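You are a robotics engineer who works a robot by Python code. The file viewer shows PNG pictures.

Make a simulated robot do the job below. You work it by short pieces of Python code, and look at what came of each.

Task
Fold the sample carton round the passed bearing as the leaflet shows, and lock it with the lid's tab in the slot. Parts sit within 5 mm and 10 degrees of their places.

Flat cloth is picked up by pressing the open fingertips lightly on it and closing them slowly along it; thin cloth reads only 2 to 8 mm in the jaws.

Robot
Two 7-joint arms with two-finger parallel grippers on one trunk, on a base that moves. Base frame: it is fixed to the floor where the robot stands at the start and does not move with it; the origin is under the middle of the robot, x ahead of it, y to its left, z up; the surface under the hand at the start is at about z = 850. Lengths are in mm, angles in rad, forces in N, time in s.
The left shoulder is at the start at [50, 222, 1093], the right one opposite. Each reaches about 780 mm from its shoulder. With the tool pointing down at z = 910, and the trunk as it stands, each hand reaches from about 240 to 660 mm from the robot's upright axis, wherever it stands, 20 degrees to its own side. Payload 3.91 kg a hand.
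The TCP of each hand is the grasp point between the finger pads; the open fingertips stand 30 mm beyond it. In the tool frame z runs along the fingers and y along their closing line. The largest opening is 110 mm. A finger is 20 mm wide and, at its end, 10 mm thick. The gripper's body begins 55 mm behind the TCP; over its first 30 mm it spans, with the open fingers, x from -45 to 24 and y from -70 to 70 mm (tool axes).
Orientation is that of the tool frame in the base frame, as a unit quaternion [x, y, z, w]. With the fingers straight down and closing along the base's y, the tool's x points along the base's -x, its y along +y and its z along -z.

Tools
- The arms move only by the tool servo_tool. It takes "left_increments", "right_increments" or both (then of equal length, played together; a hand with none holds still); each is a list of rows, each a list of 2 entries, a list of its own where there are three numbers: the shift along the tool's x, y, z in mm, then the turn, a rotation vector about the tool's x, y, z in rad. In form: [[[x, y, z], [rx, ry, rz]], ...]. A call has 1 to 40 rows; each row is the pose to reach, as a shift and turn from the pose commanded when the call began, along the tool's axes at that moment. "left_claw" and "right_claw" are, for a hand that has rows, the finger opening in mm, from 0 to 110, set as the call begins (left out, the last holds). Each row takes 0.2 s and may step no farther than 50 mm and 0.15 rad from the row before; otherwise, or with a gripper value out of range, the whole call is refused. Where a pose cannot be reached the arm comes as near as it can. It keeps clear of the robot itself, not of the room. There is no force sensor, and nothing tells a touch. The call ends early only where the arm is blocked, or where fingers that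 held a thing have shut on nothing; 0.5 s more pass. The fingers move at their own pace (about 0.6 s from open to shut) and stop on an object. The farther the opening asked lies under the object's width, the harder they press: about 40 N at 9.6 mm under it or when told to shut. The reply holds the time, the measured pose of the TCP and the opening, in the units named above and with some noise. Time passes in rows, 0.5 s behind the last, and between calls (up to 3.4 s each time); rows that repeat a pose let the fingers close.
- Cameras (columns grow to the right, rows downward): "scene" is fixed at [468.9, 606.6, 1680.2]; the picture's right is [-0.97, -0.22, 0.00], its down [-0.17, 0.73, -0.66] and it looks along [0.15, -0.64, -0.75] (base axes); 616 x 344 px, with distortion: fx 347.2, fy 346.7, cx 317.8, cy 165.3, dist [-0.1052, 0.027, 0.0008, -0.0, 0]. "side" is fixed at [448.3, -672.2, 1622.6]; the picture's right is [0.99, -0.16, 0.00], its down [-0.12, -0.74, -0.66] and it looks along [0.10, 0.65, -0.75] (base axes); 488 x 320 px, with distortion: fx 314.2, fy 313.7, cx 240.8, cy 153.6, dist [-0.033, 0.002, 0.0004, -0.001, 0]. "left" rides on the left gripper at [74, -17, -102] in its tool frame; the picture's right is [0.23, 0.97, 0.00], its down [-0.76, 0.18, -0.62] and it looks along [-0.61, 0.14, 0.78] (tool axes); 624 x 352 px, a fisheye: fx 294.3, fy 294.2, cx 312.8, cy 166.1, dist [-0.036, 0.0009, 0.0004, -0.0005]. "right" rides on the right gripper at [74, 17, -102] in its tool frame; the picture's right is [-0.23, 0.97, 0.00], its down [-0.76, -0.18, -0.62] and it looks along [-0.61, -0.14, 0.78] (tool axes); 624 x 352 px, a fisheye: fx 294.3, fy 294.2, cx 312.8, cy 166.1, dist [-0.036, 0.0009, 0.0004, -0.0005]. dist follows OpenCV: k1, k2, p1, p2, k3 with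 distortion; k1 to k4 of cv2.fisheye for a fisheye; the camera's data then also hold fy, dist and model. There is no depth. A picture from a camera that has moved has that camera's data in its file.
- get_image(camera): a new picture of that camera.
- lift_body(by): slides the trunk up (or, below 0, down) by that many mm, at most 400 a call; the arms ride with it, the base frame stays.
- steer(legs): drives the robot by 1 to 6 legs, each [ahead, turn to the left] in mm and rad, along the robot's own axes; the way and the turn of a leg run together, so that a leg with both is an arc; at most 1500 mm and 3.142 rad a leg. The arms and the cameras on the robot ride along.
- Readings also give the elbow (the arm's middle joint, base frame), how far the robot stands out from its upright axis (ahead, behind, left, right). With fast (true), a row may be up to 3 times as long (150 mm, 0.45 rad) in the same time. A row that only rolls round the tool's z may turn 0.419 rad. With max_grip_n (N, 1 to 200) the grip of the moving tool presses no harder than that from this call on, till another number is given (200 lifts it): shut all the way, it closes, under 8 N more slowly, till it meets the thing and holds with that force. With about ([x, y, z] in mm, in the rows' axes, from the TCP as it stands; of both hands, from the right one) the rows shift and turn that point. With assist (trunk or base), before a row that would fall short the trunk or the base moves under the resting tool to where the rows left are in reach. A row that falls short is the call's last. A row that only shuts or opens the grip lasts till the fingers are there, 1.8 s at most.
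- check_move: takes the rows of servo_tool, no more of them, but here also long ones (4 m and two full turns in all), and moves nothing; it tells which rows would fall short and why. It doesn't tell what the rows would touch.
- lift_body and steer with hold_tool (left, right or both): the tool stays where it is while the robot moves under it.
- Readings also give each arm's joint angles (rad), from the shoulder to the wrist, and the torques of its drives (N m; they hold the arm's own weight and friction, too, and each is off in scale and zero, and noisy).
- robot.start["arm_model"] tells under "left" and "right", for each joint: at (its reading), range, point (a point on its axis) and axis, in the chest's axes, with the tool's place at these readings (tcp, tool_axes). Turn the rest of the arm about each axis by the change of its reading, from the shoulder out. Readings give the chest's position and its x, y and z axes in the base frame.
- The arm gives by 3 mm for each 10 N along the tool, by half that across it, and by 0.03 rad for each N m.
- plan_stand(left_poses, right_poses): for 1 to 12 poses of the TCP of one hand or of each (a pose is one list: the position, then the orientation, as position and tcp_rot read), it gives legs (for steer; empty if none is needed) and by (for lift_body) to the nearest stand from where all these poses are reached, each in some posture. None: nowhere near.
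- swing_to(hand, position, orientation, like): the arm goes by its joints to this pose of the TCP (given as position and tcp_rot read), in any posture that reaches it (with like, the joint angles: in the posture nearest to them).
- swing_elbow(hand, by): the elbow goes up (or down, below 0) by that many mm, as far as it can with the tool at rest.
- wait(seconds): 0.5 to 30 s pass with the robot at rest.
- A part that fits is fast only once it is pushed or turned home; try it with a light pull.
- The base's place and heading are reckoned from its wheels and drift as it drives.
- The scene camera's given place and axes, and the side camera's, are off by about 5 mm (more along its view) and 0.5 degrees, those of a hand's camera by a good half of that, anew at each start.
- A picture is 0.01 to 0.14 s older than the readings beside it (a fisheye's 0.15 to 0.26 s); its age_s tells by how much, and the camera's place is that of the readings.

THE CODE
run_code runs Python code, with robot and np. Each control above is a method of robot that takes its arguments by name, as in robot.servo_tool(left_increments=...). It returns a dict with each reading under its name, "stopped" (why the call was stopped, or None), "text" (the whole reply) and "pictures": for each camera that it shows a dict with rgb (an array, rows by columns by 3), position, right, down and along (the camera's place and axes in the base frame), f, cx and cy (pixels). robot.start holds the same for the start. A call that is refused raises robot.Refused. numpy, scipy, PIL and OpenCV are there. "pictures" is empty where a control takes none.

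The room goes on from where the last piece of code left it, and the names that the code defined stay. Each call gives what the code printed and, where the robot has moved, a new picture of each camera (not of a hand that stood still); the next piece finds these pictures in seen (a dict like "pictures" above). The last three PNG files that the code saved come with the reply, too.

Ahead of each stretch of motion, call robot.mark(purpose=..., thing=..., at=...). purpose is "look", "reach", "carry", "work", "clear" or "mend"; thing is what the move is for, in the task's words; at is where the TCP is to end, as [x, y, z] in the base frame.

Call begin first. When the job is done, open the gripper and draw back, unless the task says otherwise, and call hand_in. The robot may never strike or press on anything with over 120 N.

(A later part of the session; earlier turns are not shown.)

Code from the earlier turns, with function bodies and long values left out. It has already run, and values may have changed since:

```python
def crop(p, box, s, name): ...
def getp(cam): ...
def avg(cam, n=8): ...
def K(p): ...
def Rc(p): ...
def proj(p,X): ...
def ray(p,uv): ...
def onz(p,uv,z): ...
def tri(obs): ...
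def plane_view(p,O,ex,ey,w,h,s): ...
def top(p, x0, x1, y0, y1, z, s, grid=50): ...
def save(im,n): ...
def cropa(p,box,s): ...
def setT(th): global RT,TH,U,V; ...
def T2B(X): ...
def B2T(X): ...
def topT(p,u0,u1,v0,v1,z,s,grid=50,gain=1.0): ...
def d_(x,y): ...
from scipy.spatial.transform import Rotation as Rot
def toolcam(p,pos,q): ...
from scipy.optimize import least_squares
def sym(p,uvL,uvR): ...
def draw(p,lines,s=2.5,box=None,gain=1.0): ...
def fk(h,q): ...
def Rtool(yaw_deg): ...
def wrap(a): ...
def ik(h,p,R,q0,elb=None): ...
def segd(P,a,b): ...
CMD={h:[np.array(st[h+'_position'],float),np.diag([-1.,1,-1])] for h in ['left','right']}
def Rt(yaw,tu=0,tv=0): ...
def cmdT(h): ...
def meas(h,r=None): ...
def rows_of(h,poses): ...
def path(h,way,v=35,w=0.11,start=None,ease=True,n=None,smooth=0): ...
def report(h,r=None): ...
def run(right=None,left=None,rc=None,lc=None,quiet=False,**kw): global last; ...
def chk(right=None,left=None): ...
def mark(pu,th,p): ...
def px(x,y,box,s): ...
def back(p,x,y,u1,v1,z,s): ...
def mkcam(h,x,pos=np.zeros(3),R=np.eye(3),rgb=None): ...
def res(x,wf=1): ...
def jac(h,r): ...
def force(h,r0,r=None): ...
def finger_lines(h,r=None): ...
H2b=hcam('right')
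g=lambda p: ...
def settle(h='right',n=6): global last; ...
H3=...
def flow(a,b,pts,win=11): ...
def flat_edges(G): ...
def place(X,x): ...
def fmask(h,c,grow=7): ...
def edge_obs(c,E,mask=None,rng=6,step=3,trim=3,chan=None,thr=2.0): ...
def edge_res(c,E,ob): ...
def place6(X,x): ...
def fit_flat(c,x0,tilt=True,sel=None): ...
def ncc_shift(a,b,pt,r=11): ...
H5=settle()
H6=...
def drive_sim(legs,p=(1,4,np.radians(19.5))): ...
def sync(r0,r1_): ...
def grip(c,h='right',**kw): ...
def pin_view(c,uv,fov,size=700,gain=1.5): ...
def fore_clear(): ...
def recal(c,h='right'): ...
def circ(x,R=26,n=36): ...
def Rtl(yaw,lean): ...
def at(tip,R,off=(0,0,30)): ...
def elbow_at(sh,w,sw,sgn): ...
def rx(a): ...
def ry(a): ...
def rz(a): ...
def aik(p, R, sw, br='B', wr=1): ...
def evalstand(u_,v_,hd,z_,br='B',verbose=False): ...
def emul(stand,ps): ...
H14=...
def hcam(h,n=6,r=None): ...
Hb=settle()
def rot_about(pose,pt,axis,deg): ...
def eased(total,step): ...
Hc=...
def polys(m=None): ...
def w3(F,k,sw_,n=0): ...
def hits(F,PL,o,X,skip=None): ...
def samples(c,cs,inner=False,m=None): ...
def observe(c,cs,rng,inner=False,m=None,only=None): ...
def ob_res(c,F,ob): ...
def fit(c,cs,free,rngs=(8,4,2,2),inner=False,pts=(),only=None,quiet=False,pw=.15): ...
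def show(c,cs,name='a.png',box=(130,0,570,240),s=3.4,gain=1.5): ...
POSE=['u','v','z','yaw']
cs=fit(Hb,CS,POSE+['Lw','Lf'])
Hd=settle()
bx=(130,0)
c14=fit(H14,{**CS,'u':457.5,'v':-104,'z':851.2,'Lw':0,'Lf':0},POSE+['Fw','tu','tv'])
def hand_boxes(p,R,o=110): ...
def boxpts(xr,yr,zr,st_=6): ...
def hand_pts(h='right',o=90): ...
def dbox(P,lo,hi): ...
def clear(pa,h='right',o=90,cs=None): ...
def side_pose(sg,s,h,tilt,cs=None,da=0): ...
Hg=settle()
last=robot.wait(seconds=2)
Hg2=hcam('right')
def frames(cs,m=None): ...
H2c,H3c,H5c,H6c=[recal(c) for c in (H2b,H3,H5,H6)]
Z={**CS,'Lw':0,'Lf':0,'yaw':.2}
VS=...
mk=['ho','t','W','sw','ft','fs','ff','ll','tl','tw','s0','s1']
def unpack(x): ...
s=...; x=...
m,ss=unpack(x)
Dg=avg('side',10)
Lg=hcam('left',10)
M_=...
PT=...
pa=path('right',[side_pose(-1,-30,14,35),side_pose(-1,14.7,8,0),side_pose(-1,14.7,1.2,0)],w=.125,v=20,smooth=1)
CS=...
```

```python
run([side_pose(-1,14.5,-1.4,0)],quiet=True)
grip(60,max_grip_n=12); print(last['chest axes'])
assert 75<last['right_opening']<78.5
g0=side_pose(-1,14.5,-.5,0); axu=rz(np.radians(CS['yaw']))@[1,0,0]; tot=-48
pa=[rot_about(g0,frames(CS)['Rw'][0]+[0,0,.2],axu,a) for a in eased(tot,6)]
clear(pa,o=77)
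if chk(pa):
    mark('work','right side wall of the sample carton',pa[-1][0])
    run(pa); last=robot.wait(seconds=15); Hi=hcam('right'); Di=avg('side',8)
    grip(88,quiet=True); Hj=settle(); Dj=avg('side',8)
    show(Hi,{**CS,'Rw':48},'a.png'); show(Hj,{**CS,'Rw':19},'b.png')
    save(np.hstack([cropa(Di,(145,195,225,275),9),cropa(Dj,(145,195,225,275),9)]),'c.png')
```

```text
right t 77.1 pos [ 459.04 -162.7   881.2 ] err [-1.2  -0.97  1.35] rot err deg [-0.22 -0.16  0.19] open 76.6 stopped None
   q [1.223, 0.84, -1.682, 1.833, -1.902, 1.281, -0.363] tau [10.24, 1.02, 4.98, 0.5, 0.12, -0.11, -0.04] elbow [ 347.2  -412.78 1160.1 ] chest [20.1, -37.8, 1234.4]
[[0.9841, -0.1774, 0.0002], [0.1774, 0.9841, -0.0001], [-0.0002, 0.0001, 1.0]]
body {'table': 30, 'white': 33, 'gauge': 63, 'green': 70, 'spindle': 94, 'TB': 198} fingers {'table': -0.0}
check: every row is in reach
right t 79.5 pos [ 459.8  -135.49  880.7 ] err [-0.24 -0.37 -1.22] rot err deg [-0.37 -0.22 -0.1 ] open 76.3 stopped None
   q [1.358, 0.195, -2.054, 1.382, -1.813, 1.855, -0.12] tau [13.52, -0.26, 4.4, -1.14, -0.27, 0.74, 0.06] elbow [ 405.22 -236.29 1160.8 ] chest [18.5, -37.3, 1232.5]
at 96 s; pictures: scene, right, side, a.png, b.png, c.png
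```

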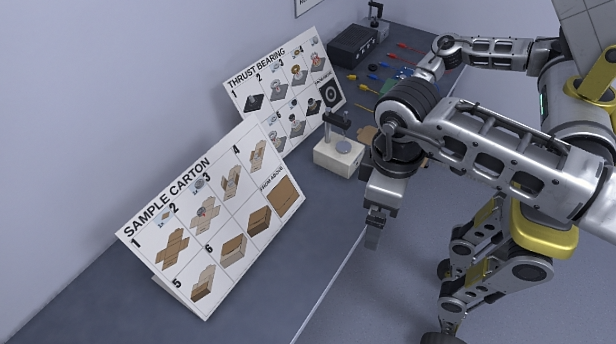

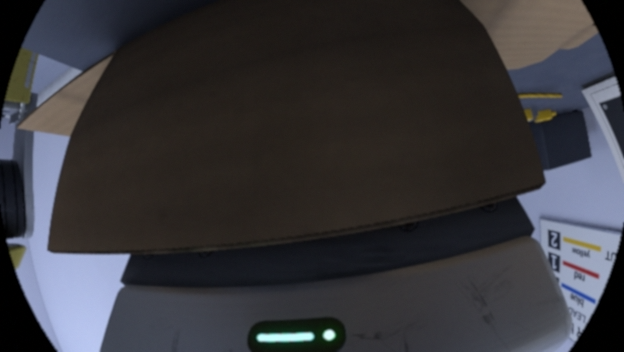

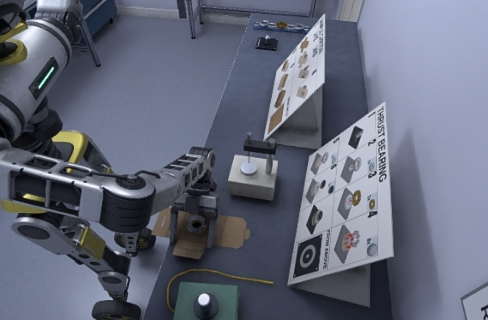

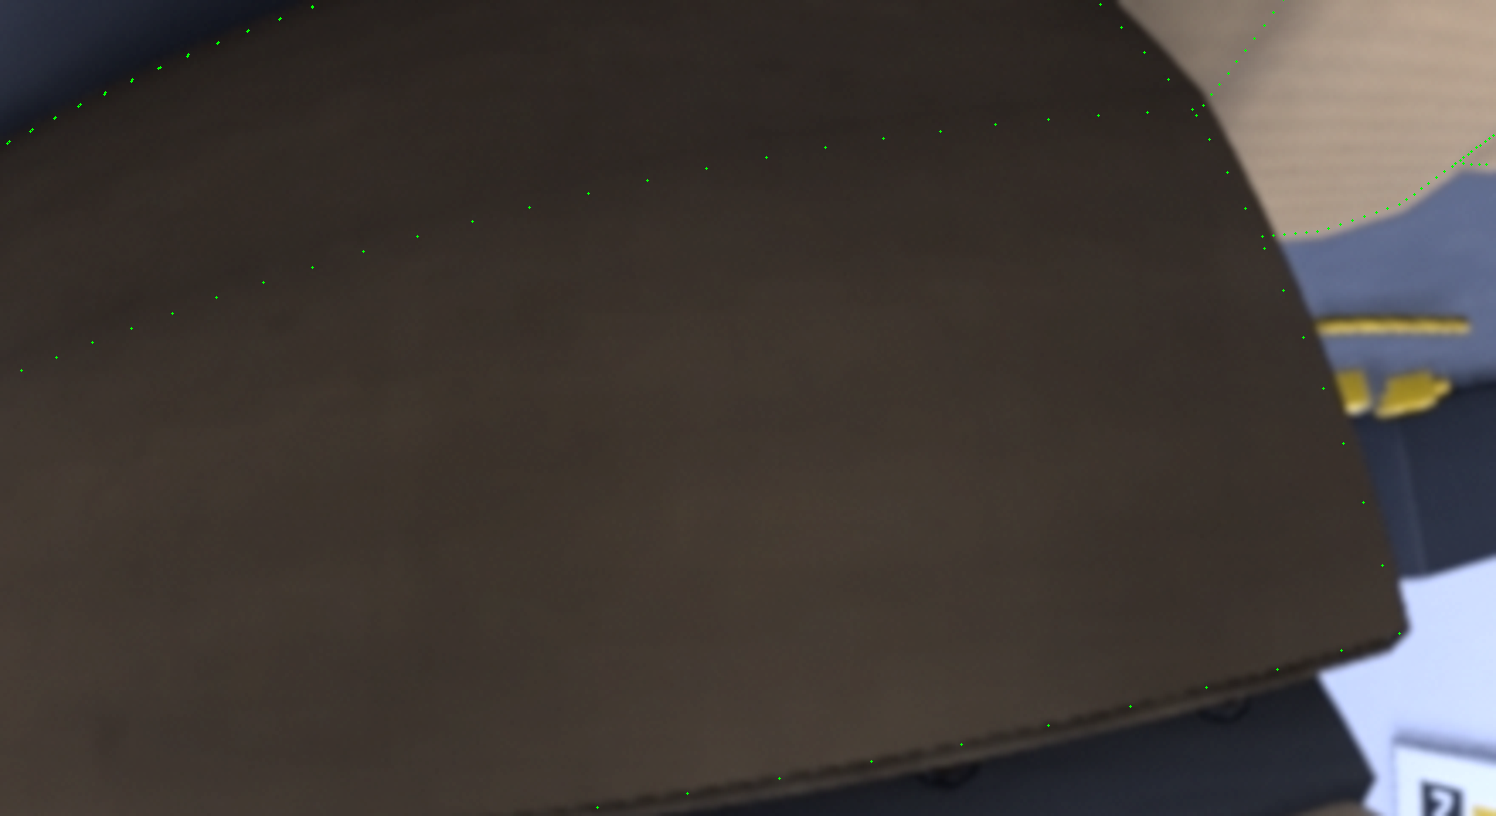

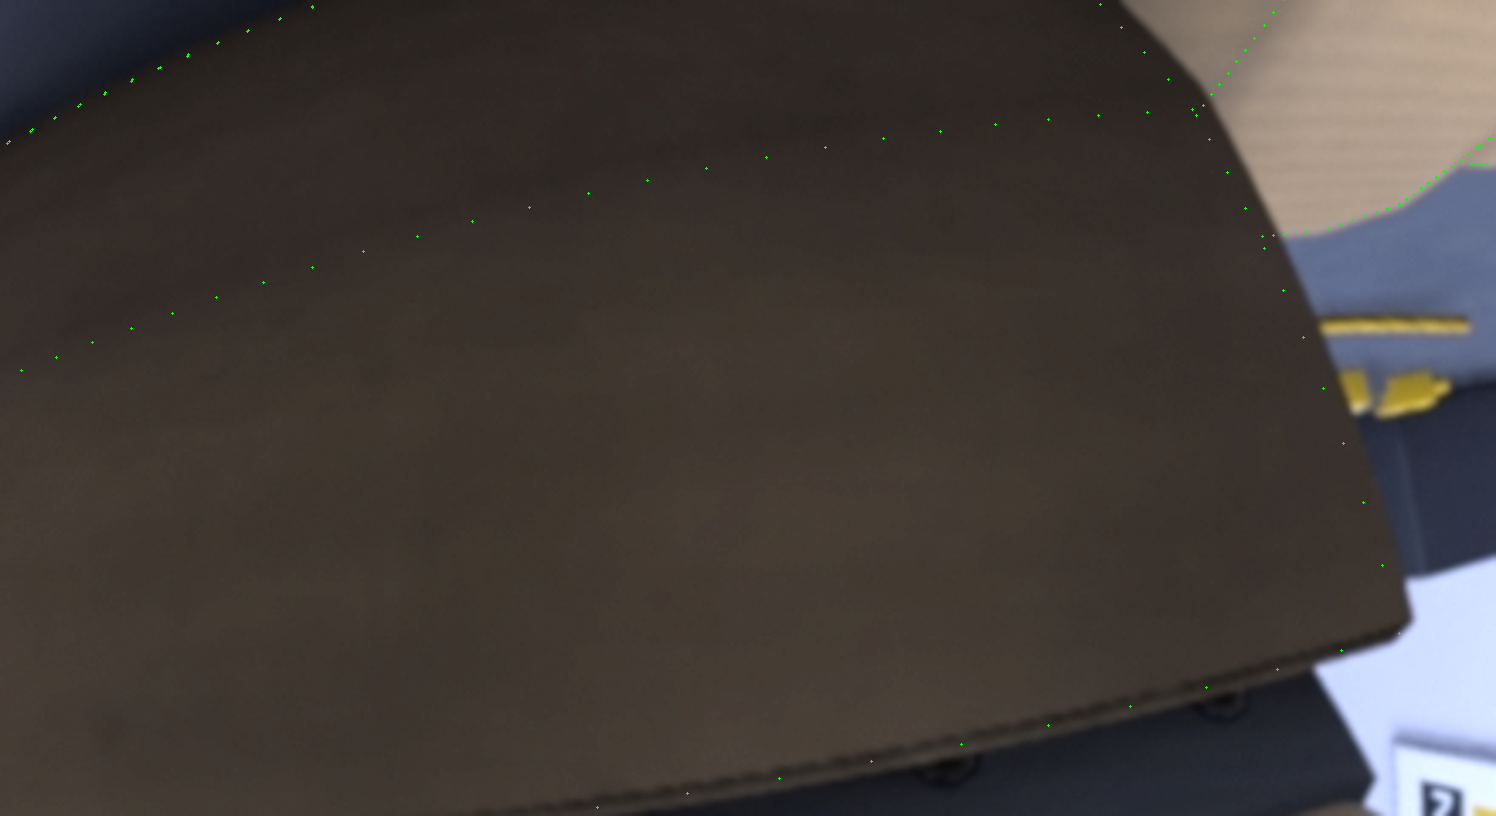

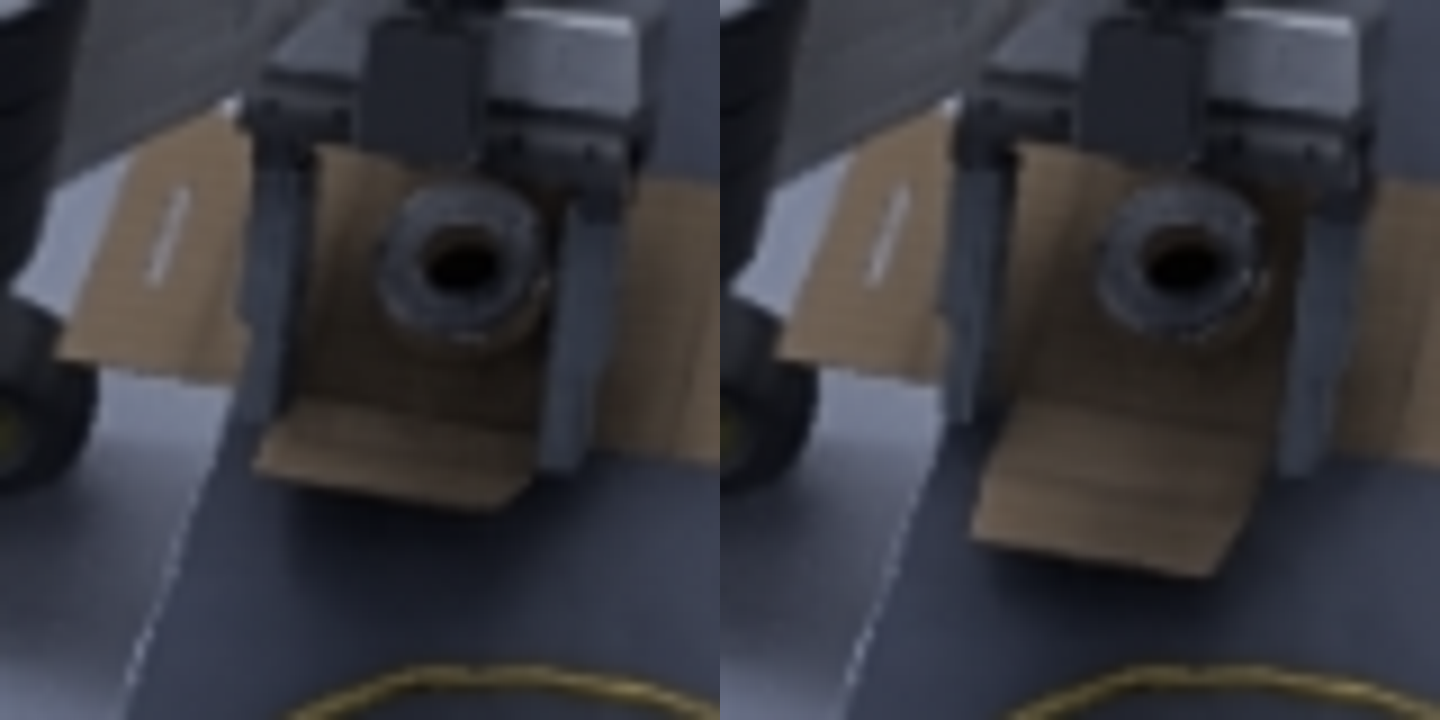

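```python
for Dx,a0,pts in ((Di,48,[(252,468),(497,513)]),(Dj,19,[(252,540),(491,578)])):
    PT=[('Rf',(25,-34),px(*pts[0],(145,195),9)),('Rf',(25,34),px(*pts[1],(145,195),9)),('Ff',(41,44.7),px(55,356,(145,195),9))]
    cd=fit(Dx,{**CS,'u':452,'v':-101,'z':851,'Rw':a0},['u','v','yaw','Rw'],rngs=(2,2),pts=PT,only=['Rf','Ff','Ld','Bw','Tb'])
cj=fit(Hj,CS,POSE+['Lw'],rngs=(8,4,2),inner=True)
```

```text
u=453.3(0.2) v=-100.6(0.3) yaw=0.8(0.1) Rw=42.8(0.4) | n 192 med 0.16
u=453.4(0.2) v=-100.6(0.2) yaw=0.7(0.1) Rw=20.0(0.5) | n 184 med 0.15
u=460.5(0.1) v=-102.8(0.1) z=851.5(0.1) yaw=1.5(0.1) Lw=61.3(0.1) | n 85 med 0.36
at 96 s; pictures: none, as the robot has not moved
```

```python
CS.update(u=460.0,v=-102.4,z=851.3,yaw=.7,Lw=62,Rw=20)
def carton_pts(cs,step=4):
    F=frames(cs); out=[]
    for k,P in polys().items():
        out.append(w3(F,k,np.vstack([np.linspace(P[i],P[(i+1)%len(P)],int(np.linalg.norm(P[i]-P[(i+1)%len(P)])/step)+2) for i in range(len(P))])))
    return np.vstack(out)
from scipy.spatial import cKDTree
def cclear(pa,cs,h='right'):
    b,f=hand_pts(h); print('body to carton',cKDTree(carton_pts(cs)).query(np.vstack([p+b@R.T for p,R in pa]))[0].min().round(1))
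for t in (33,36,40): clear([side_pose(-1,18,10*np.sin(np.radians(t))+2,t)],o=88)
pa=path('right',[side_pose(-1,14,12,-15),side_pose(-1,18,8.2,34)],w=.125)
clear(pa,o=88)
if chk(pa):
    mark('reach','right side wall of the sample carton',pa[-1][0])
    run(pa); Hk=settle(); CS=fit(Hk,CS,POSE+['Rw']); show(Hk,CS,box=(70,0,570,240),s=3)
```

```text
body {'table': 56, 'white': 206, 'gauge': 221, 'green': 10, 'spindle': 28, 'TB': 203} fingers {'table': 2.2}
body {'table': 51, 'white': 213, 'gauge': 230, 'green': 5, 'spindle': 23, 'TB': 201} fingers {'table': 2.2}
body {'table': 46, 'white': 221, 'gauge': 242, 'green': 0, 'spindle': 18, 'TB': 199} fingers {'table': 2.2}
body {'table': 40, 'white': 33, 'gauge': 68, 'green': 8, 'spindle': 26, 'TB': 200} fingers {'table': 2.8}
check: every row is in reach
right t 98.4 pos [ 459.22 -182.37  883.5 ] err [-1.75 -0.49 -0.8 ] rot err deg [-0.3  -0.16 -0.04] open 88.3 stopped None
   q [1.124, 1.141, -1.662, 1.791, -1.325, 0.737, -1.038] tau [9.5, 3.18, 5.99, 0.65, 0.4, -0.39, -0.04] elbow [ 283.   -475.61 1167.5 ] chest [18.5, -37.2, 1232.5]
u=460.2(0.1) v=-100.5(0.1) z=851.4(0.1) yaw=0.4(0.0) Rw=21.0(0.4) | n 200 med 0.18
at 99 s; pictures: scene, right, side, a.png
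```

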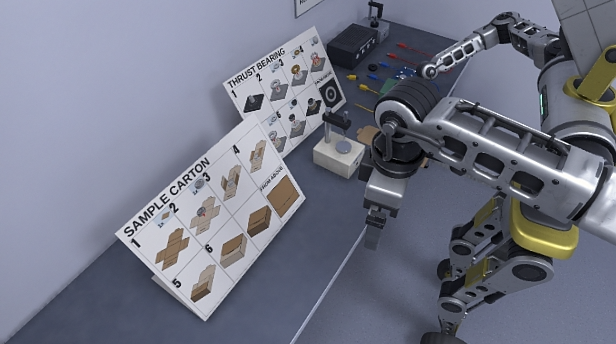

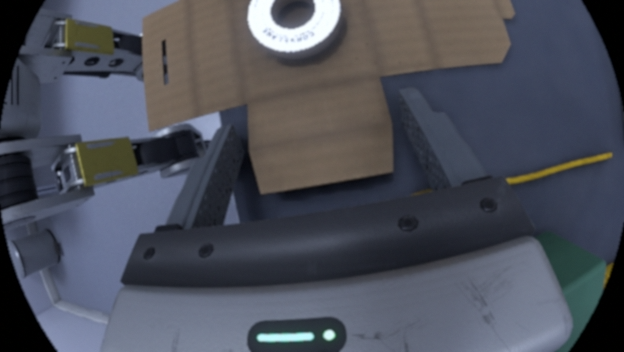

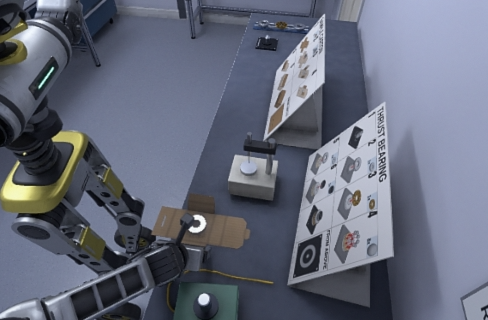

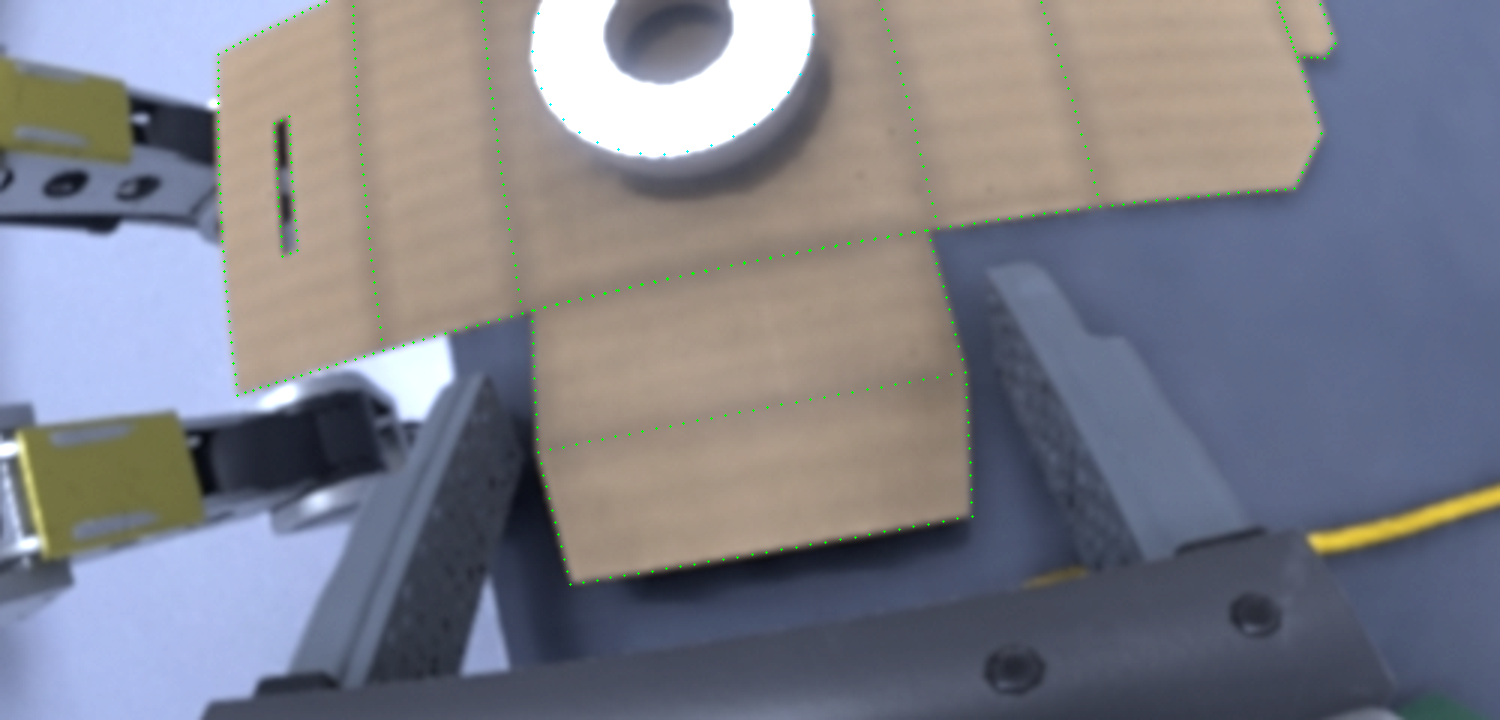

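```python
g0=side_pose(-1,17,8.0,34); axu=rz(np.radians(CS['yaw']))@[1,0,0]; tot=-89; hp=frames(CS)['Rw'][0]+[0,-.5,-.3]
sm=lambda t:(lambda t:t*t*(3-2*t))(np.clip(t,0,1))
def fpose(a,f=None):
    p,R=rot_about(g0,hp,axu,a); return (p+np.array([0,28,0])*(sm(a/tot*1.3) if f is None else f),R)
pa=[fpose(a) for a in eased(tot,7)]+[fpose(tot+a,1) for a in eased(24,6)]
clear(pa,o=77); cclear([fpose(tot)],{**CS,'v':CS['v']+28,'Rw':110})
if chk(pa):
    run([g0],quiet=True); grip(60,max_grip_n=20)
    assert 75<last['right_opening']<78.5
    mark('work','right side wall of the sample carton',pa[-1][0])
    run(pa); last=robot.wait(seconds=.5); Di=avg('side',8)
    grip(88,quiet=True); Hj=settle(); Dj=avg('side',8)
    save(np.hstack([cropa(Di,(145,185,225,265),9),cropa(Dj,(145,185,225,265),9)]),'c.png')
```

```text
body {'table': 17, 'white': 13, 'gauge': 50, 'green': 18, 'spindle': 36, 'TB': 196} fingers {'table': 4.2}
body to carton 11.9
check: every row is in reach
right t 100.6 pos [ 459.53 -180.25  882.7 ] err [-1.2  -1.26 -1.5 ] rot err deg [-0.2  -0.14 -0.01] open 76.4 stopped None
   q [1.124, 1.134, -1.667, 1.796, -1.34, 0.726, -1.012] tau [9.53, 2.46, 5.77, 0.65, 0.41, -0.26, -0.05] elbow [ 283.46 -476.62 1164.2 ] chest [18.6, -37.2, 1232.5]
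right t 104.9 pos [ 459.43 -102.09  894.8 ] err [-0.95 -0.38 -0.54] rot err deg [-0.25 -0.08  0.13] open 76.4 stopped None
   q [1.464, 0.274, -2.019, 1.531, -1.728, 1.627, -0.098] tau [13.67, -0.69, 5.24, -0.98, -0.02, 0.36, -0.06] elbow [ 411.58 -256.95 1189.8 ] chest [18.3, -37.4, 1232.9]
at 107 s; pictures: scene, right, side, c.png
```

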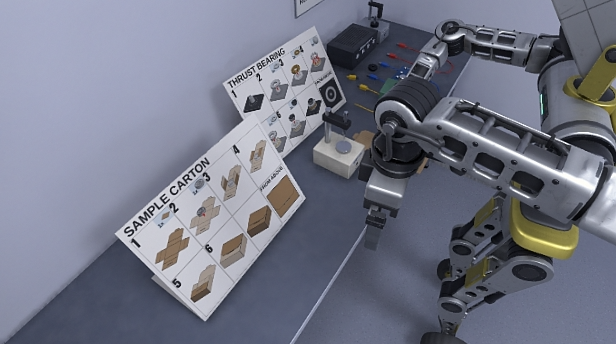

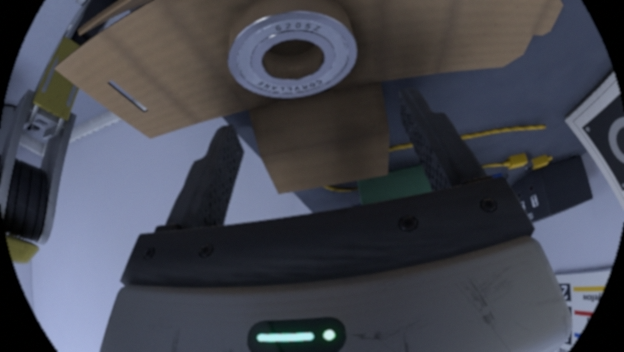

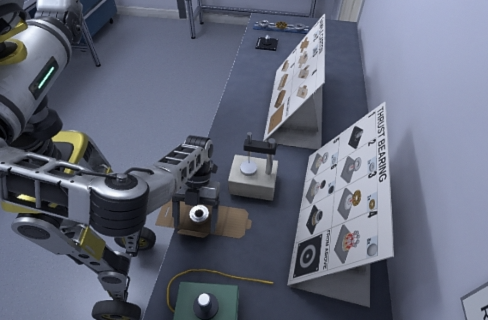

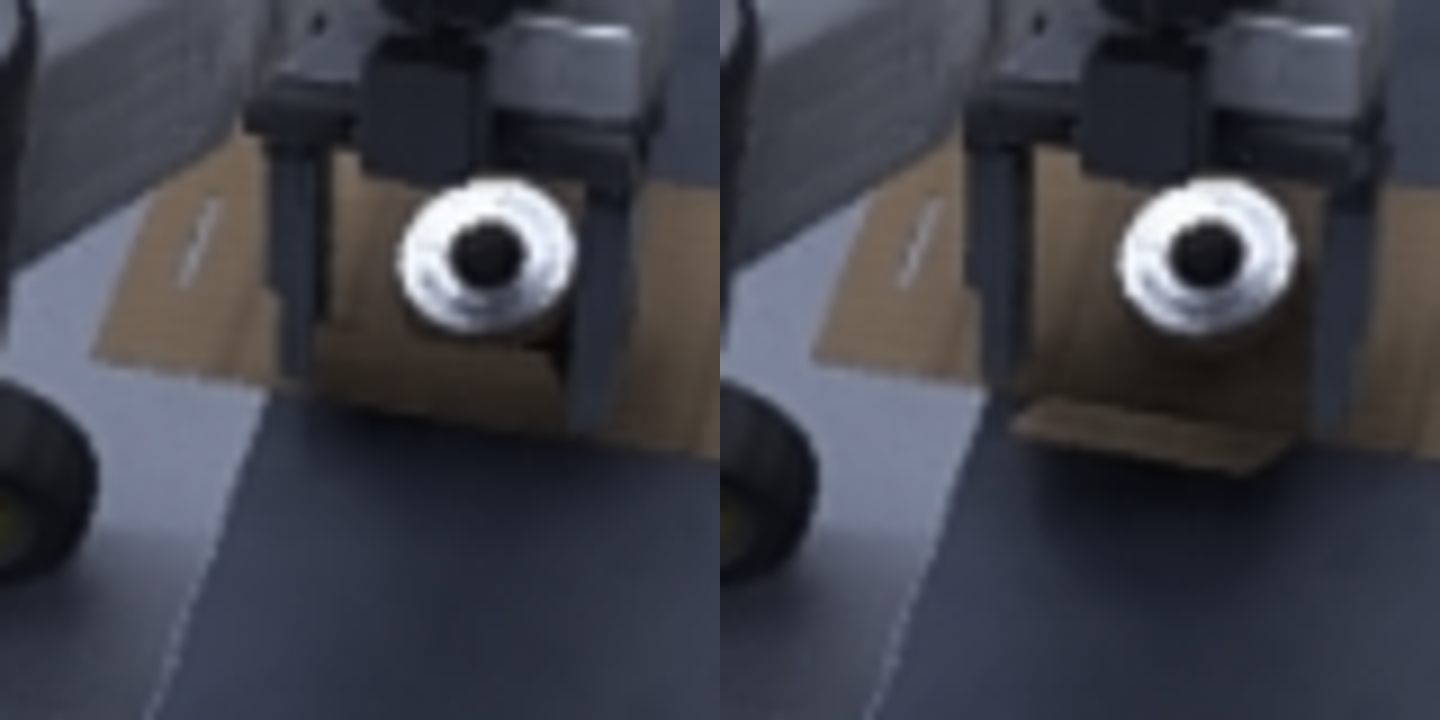

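```python
CS=fit(Hj,{**CS,'v':-74,'Rw':52},POSE+['Rw'],pts=[('Rf',(25,-34),(278,193)),('Rf',(25,34),(388,175))]); show(Hj,CS,box=(40,0,580,240),s=2.8)
PT=[('Rf',(25,-34),px(290,433,(145,185),9)),('Rf',(25,34),px(528,477,(145,185),9)),('Ff',(41,44.7),px(90,358,(145,185),9))]
cd=fit(Dj,{**CS,'u':453,'z':851},['u','v','yaw','Rw'],rngs=(2,2),pts=PT,only=['Rf','Ff','Ld','Bw','Tb'])
```

```text
u=460.3(0.1) v=-72.2(0.1) z=851.3(0.1) yaw=0.5(0.1) Rw=50.6(0.3) | n 210 med 0.28
u=453.0(0.3) v=-71.0(0.2) yaw=0.6(0.1) Rw=51.7(0.3) | n 181 med 0.12
at 107 s; pictures: a.png
```

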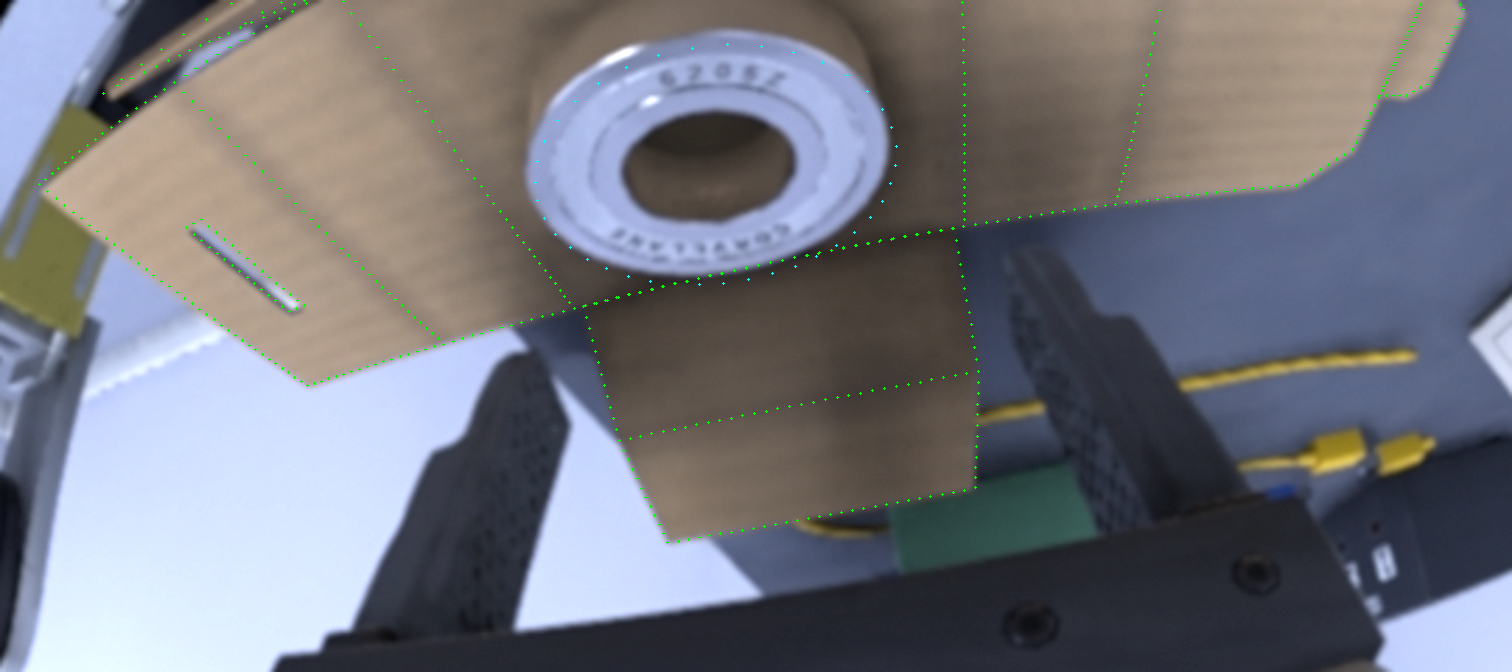

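```python
CS.update(Rw=51.3)
def flap_pose(sg,w,f,d,tilt,cs=None):
    w_,a_=np.radians(w),np.radians(w+f)
    return side_pose(sg,M_['hs']*np.cos(w_)+d*np.cos(a_),M_['hs']*np.sin(w_)+d*np.sin(a_),tilt,cs)
for t in (-48,-45,-42,-38):
    pa=path('right',[side_pose(1,-40,36,-35),flap_pose(1,61,0,11,t)],v=28,smooth=1)
    if chk(pa): break
print(t); clear(pa,o=88); cclear(pa,CS)
mark('reach','left side flap of the sample carton',pa[-1][0])
run(pa); tL=t
grip(50,max_grip_n=15); Hl=settle(); cl=fit(Hl,CS,POSE+['Lw','Rw'],inner=True,pw=1); show(Hl,cl);
```

```text
check: every row is in reach
-48
body {'table': 56, 'white': 12, 'gauge': 39, 'green': 183, 'spindle': 198, 'TB': 211} fingers {'table': 18.8, 'white': 7.5}
body to carton 40.9
right t 108.3 pos [457.84  12.34 905.  ] err [-1.68 -1.98 -2.11] rot err deg [-0.04 -0.01 -0.22] open 88.3 stopped None
   q [1.333, -0.319, -2.073, 0.77, -1.66, 1.916, -0.288] tau [13.3, -1.96, 3.07, -2.07, -0.1, 0.7, -0.07] elbow [ 362.97  -88.52 1157.4 ] chest [18.6, -37.3, 1232.9]
right t 110.1 pos [457.89  13.41 906.7 ] err [-1.64 -0.91 -0.41] rot err deg [-0.19 -0.16 -0.08] open 71.7 stopped None
   q [1.335, -0.321, -2.073, 0.77, -1.66, 1.918, -0.288] tau [12.12, -1.17, 2.47, -2.14, -0.08, 0.48, -0.1] elbow [ 359.55  -88.45 1158.6 ] chest [18.6, -37.0, 1233.0]
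u=461.1(0.1) v=-74.4(0.3) z=850.7(0.1) yaw=1.3(0.1) Lw=60.1(0.2) Rw=51.0(0.4) | n 191 med 0.25
at 111 s; pictures: scene, right, side, a.png
```

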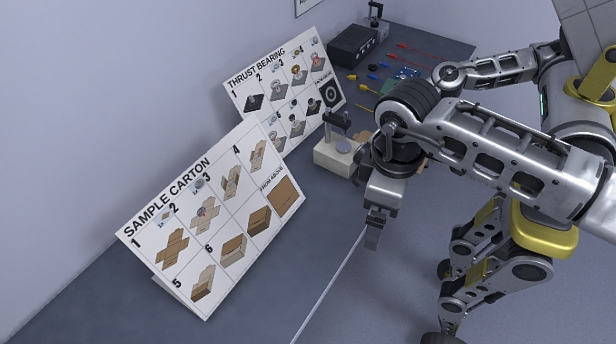

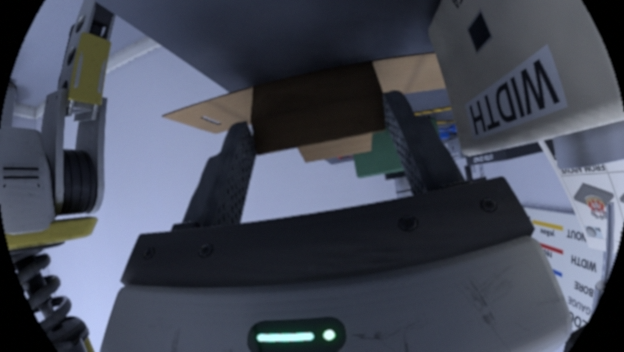

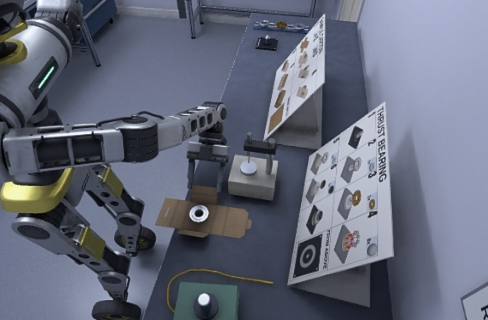

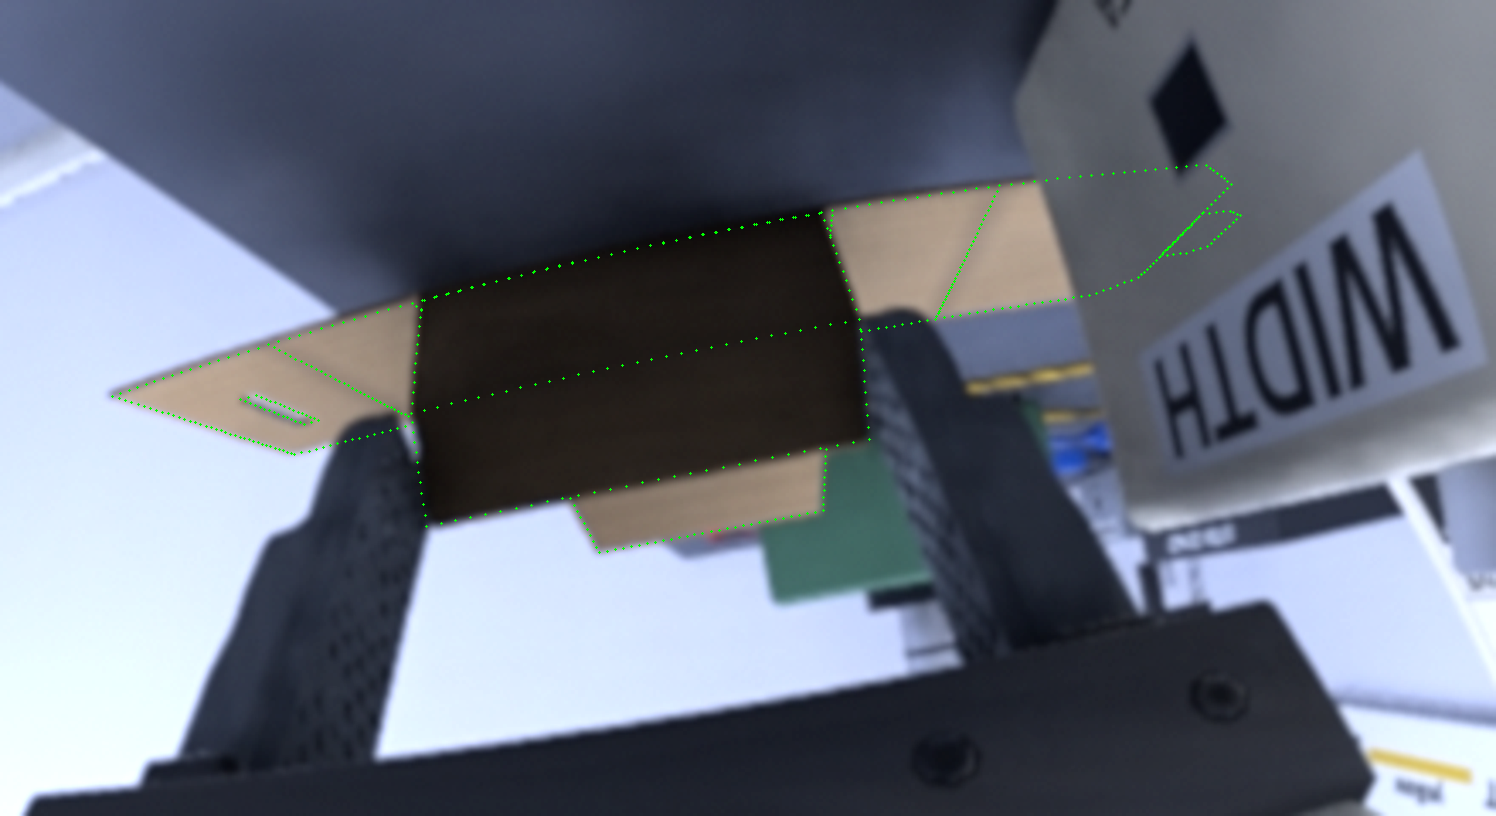

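```python
CS.update(v=-72.8)
tot=103
pa=[flap_pose(1,61+3*a/tot,a-3*a/tot,11,tL+a,{**CS,'z':851.2+.9*a/tot,'v':-72.3+1.2*a/tot}) for a in eased(tot,7)]
clear(pa,o=72); cclear(pa[-3:],{**CS,'Lf':100})
if chk(pa):
    mark('work','left side flap of the sample carton',pa[-1][0])
    run(pa,max_grip_n=28); Hm=settle(); cm=fit(Hm,{**CS,'Lw':64,'Lf':100,'v':-71,'z':852.5},POSE+['Lw','Lf'],inner=True); show(Hm,cm)
```

```text
body {'table': 43, 'white': 15, 'gauge': 39, 'green': 68, 'spindle': 65, 'TB': 200} fingers {'table': 22.5, 'white': 15.5}
body to carton 16.7
check: every row is in reach
right t 112.1 pos [457.02   0.59 913.3 ] err [-3.08 49.29 14.37] rot err deg [-81.59  -0.81  -0.01] open 50.5 stopped stopped in row 4 (right hand): the held thing left the tool; the commanded pose is now the measured one
   q [1.449, 0.017, -1.92, 1.279, -1.651, 1.658, -0.12] tau [14.56, 0.28, 5.17, -0.77, -0.09, 0.4, 0.01] elbow [ 404.7 -179.4 1190.9] chest [18.6, -37.3, 1232.9]
t: 112.1
left_position: [441.0, 277.7, 1237.8]
left_tcp_rot: [0.089, 0.996, -0.001, 0.001]
left_opening: 110.0
left_joint angles: [-0.044, 2.248, 0.195, 1.778, 2.26, -1.546, 0.286]
left_joint torques: [6.37, 7.16, 4.57, -2.71, -0.07, 0.02, -0.07]
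left_elbow: [175.2, 391.8, 1421.7]
right_position: [431.0, -152.0, 913.3]
right_tcp_rot: [0.793, 0.565, -0.185, 0.133]
right_opening: 50.5
right_joint angles: [1.449, 0.017, -1.92, 1.279, -1.651, 1.658, -0.12]
right_joint torques: [14.56, 0.28, 5.17, -0.77, -0.09, 0.4, 0.01]
right_elbow: [321.6, -304.2, 1190.9]
right joints allow a turn about the tool's z of: [3.142, -2.793]
trunk travel left (down, up): [-474.0, 9.0]
robot x, y, heading: [20.1, -38.8, -0.181]
stands out: [492.0, 293.0, 522.0, 293.0]
chest position: [18.6, -37.3, 1232.9]
chest axes: [[0.9841, -0.1774, 0.0], [0.1774, 0.9841, 0.0001], [0.0, -0.0001, 1.0]]
stopped in row 4 (right hand): the held thing left the tool; the commanded pose is now the measured one
Traceback (most recent call last):
  File "code58", line 8, in <module>
    run(pa,max_grip_n=28); Hm=settle(); cm=fit(Hm,{**CS,'Lw':64,'Lf':100,'v':-71,'z':852.5},POSE+['Lw','Lf'],inner=True); show(Hm,cm)
    ~~~^^^^^^^^^^^^^^^^^^
  File "code10", line 50, in run
    if r['stopped']: print(r['text']); raise RuntimeError('stopped')
                                       ^^^^^^^^^^^^^^^^^^^^^^^^^^^^^
RuntimeError: stopped
at 112 s; pictures: scene, right, side
```

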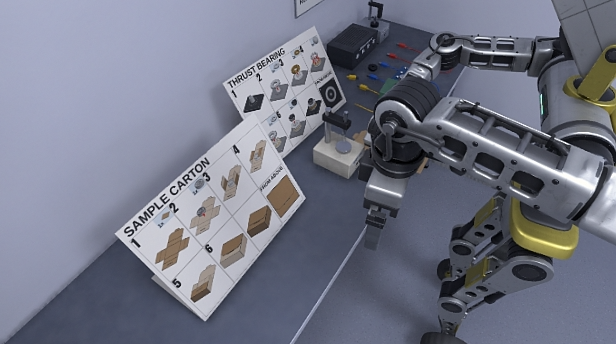

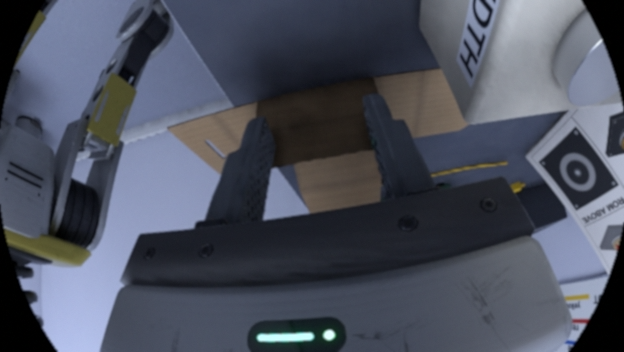

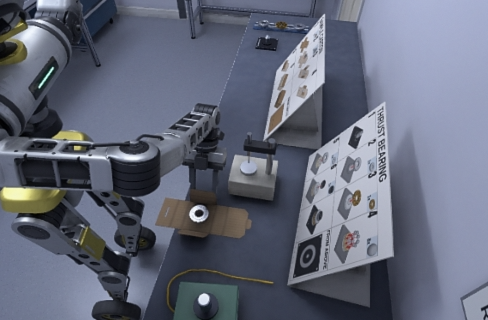

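```python
def resync(h): CMD[h]=[np.array(last[h+'_position'],float),Rot.from_quat(last[h+'_tcp_rot']).as_matrix()]
resync('right')
Hm=settle(); report('right'); p,R=cmdT('right'); print('tip',p+30*R[:,2],np.degrees(np.arctan2(R[1,2],-R[2,2])))
Dm=avg('side',8); Lm=hcam('left',8)
cm=fit(Hm,{**CS,'Lw':75,'Lf':5},POSE+['Lw','Lf','Rw'],inner=True,rngs=(14,8,4,2)); show(Hm,cm)
save(np.hstack([cropa(Dm,(150,170,230,250),9),np.clip(cropa(Lm,(40,0,120,80),9)*1.6,0,255).astype(np.uint8)]),'b.png')
```

```text
right t 112.6 pos [457.11   0.62 913.5 ] err [0.09 0.03 0.2 ] rot err deg [-0.08 -0.11 -0.07] open 50.5 stopped None
   q [1.449, 0.017, -1.92, 1.279, -1.651, 1.658, -0.12] tau [13.87, -0.69, 5.03, -1.15, -0.01, 0.44, -0.04] elbow [ 404.7 -179.4 1190.9] chest [18.5, -37.2, 1232.9]
tip [457.18 -12.72 886.41] -26.339176680507713
u=458.0(0.2) v=-72.5(0.3) z=849.3(0.2) yaw=0.6(0.1) Lw=80.0(2.5) Lf=4.3(6.0) Rw=51.2(2.5) | n 214 med 0.26
at 113 s; pictures: scene, side, a.png, b.png
```

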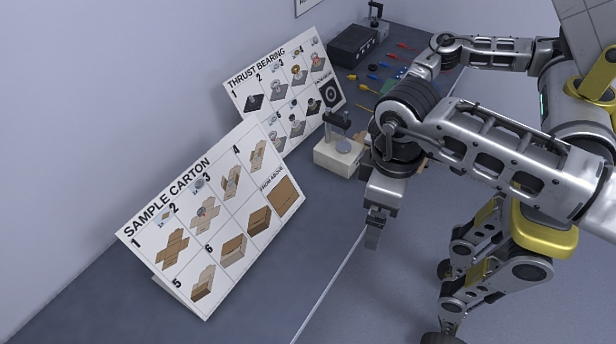

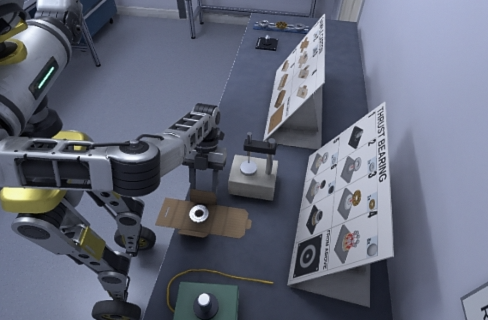

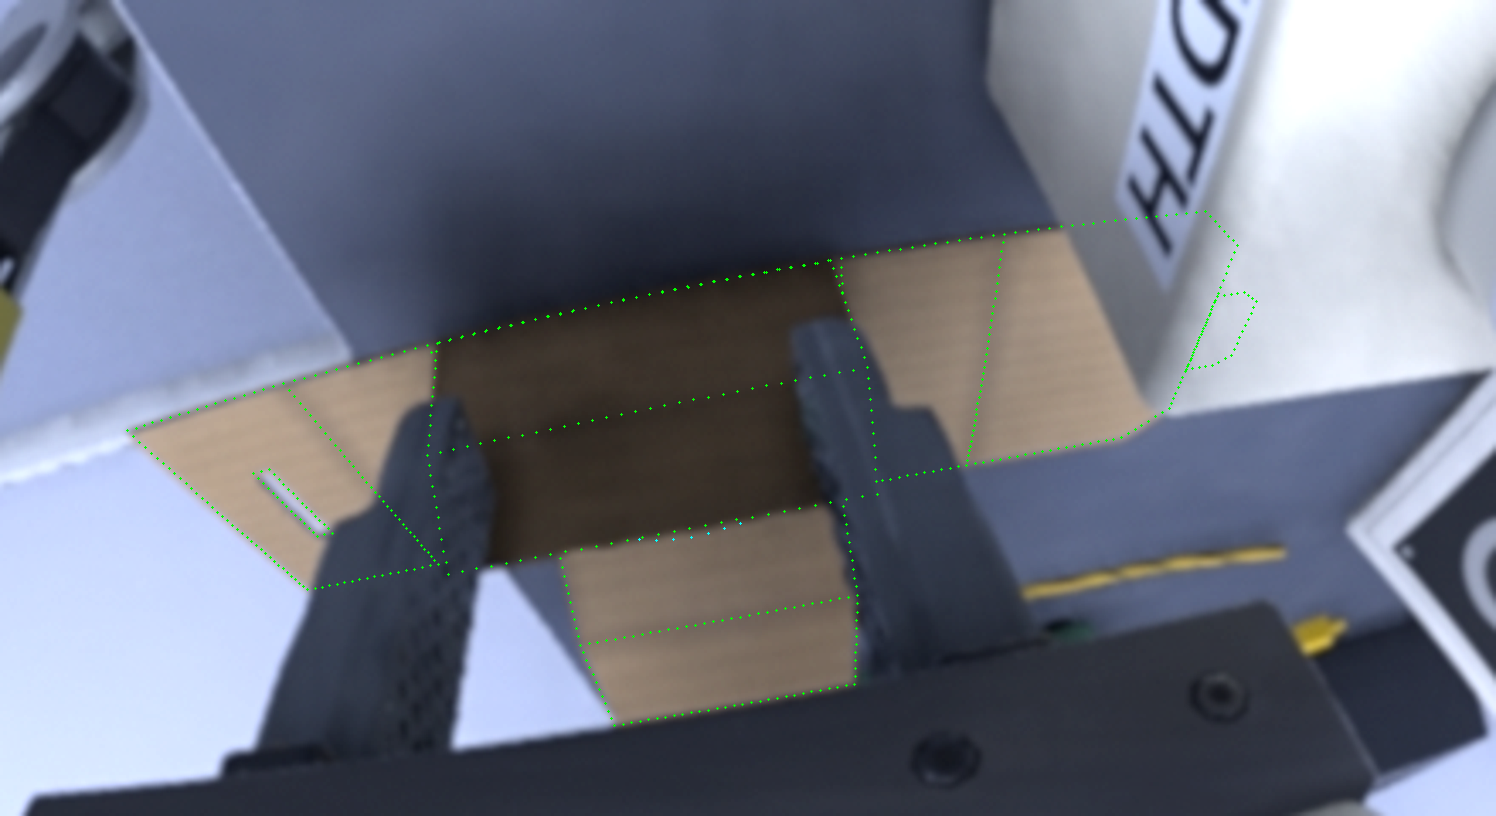

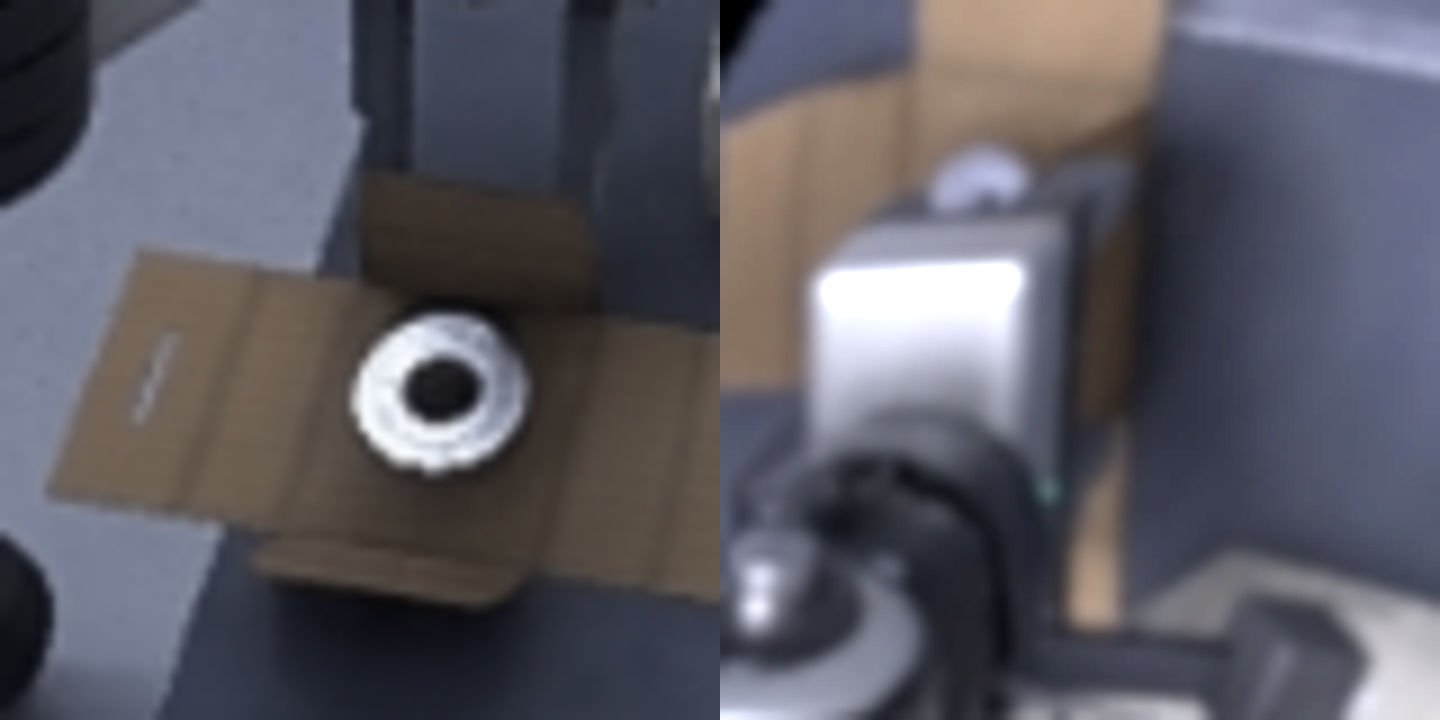

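```python
CS.update(u=458.0,v=-72.5,z=849.3,yaw=.6,Lw=62,Lf=0)
pa=path('right',[side_pose(1,30,48,-18),side_pose(1,34,52,-8),side_pose(1,32,51,0)],v=12,smooth=1)
if chk(pa):
    mark('mend','left side flap of the sample carton',pa[-1][0])
    run(pa,rc=36); Hn=settle(); CS=fit(Hn,CS,POSE+['Lw','Lf'],inner=True); show(Hn,CS)
    F=frames(CS); print('flap tip',w3(F,'Lf',(25,0)))
```

```text
check: every row is in reach
right t 114.2 pos [457.58   4.08 932.1 ] err [0.39 0.11 1.8 ] rot err deg [-0.09  0.03  0.2 ] open 35.9 stopped None
   q [1.443, 0.332, -1.773, 1.611, -1.705, 1.332, -0.113] tau [14.06, -0.56, 6.25, 0.02, 0.14, 0.09, 0.02] elbow [ 410.29 -272.47 1190.1 ] chest [18.6, -37.1, 1232.9]
u=458.3(0.1) v=-72.6(0.1) z=849.1(0.1) yaw=0.8(0.1) Lw=59.4(0.2) Lf=5.7(0.5) | n 153 med 0.15
flap tip [457.37  -2.38 897.39]
at 115 s; pictures: scene, right, side, a.png
```

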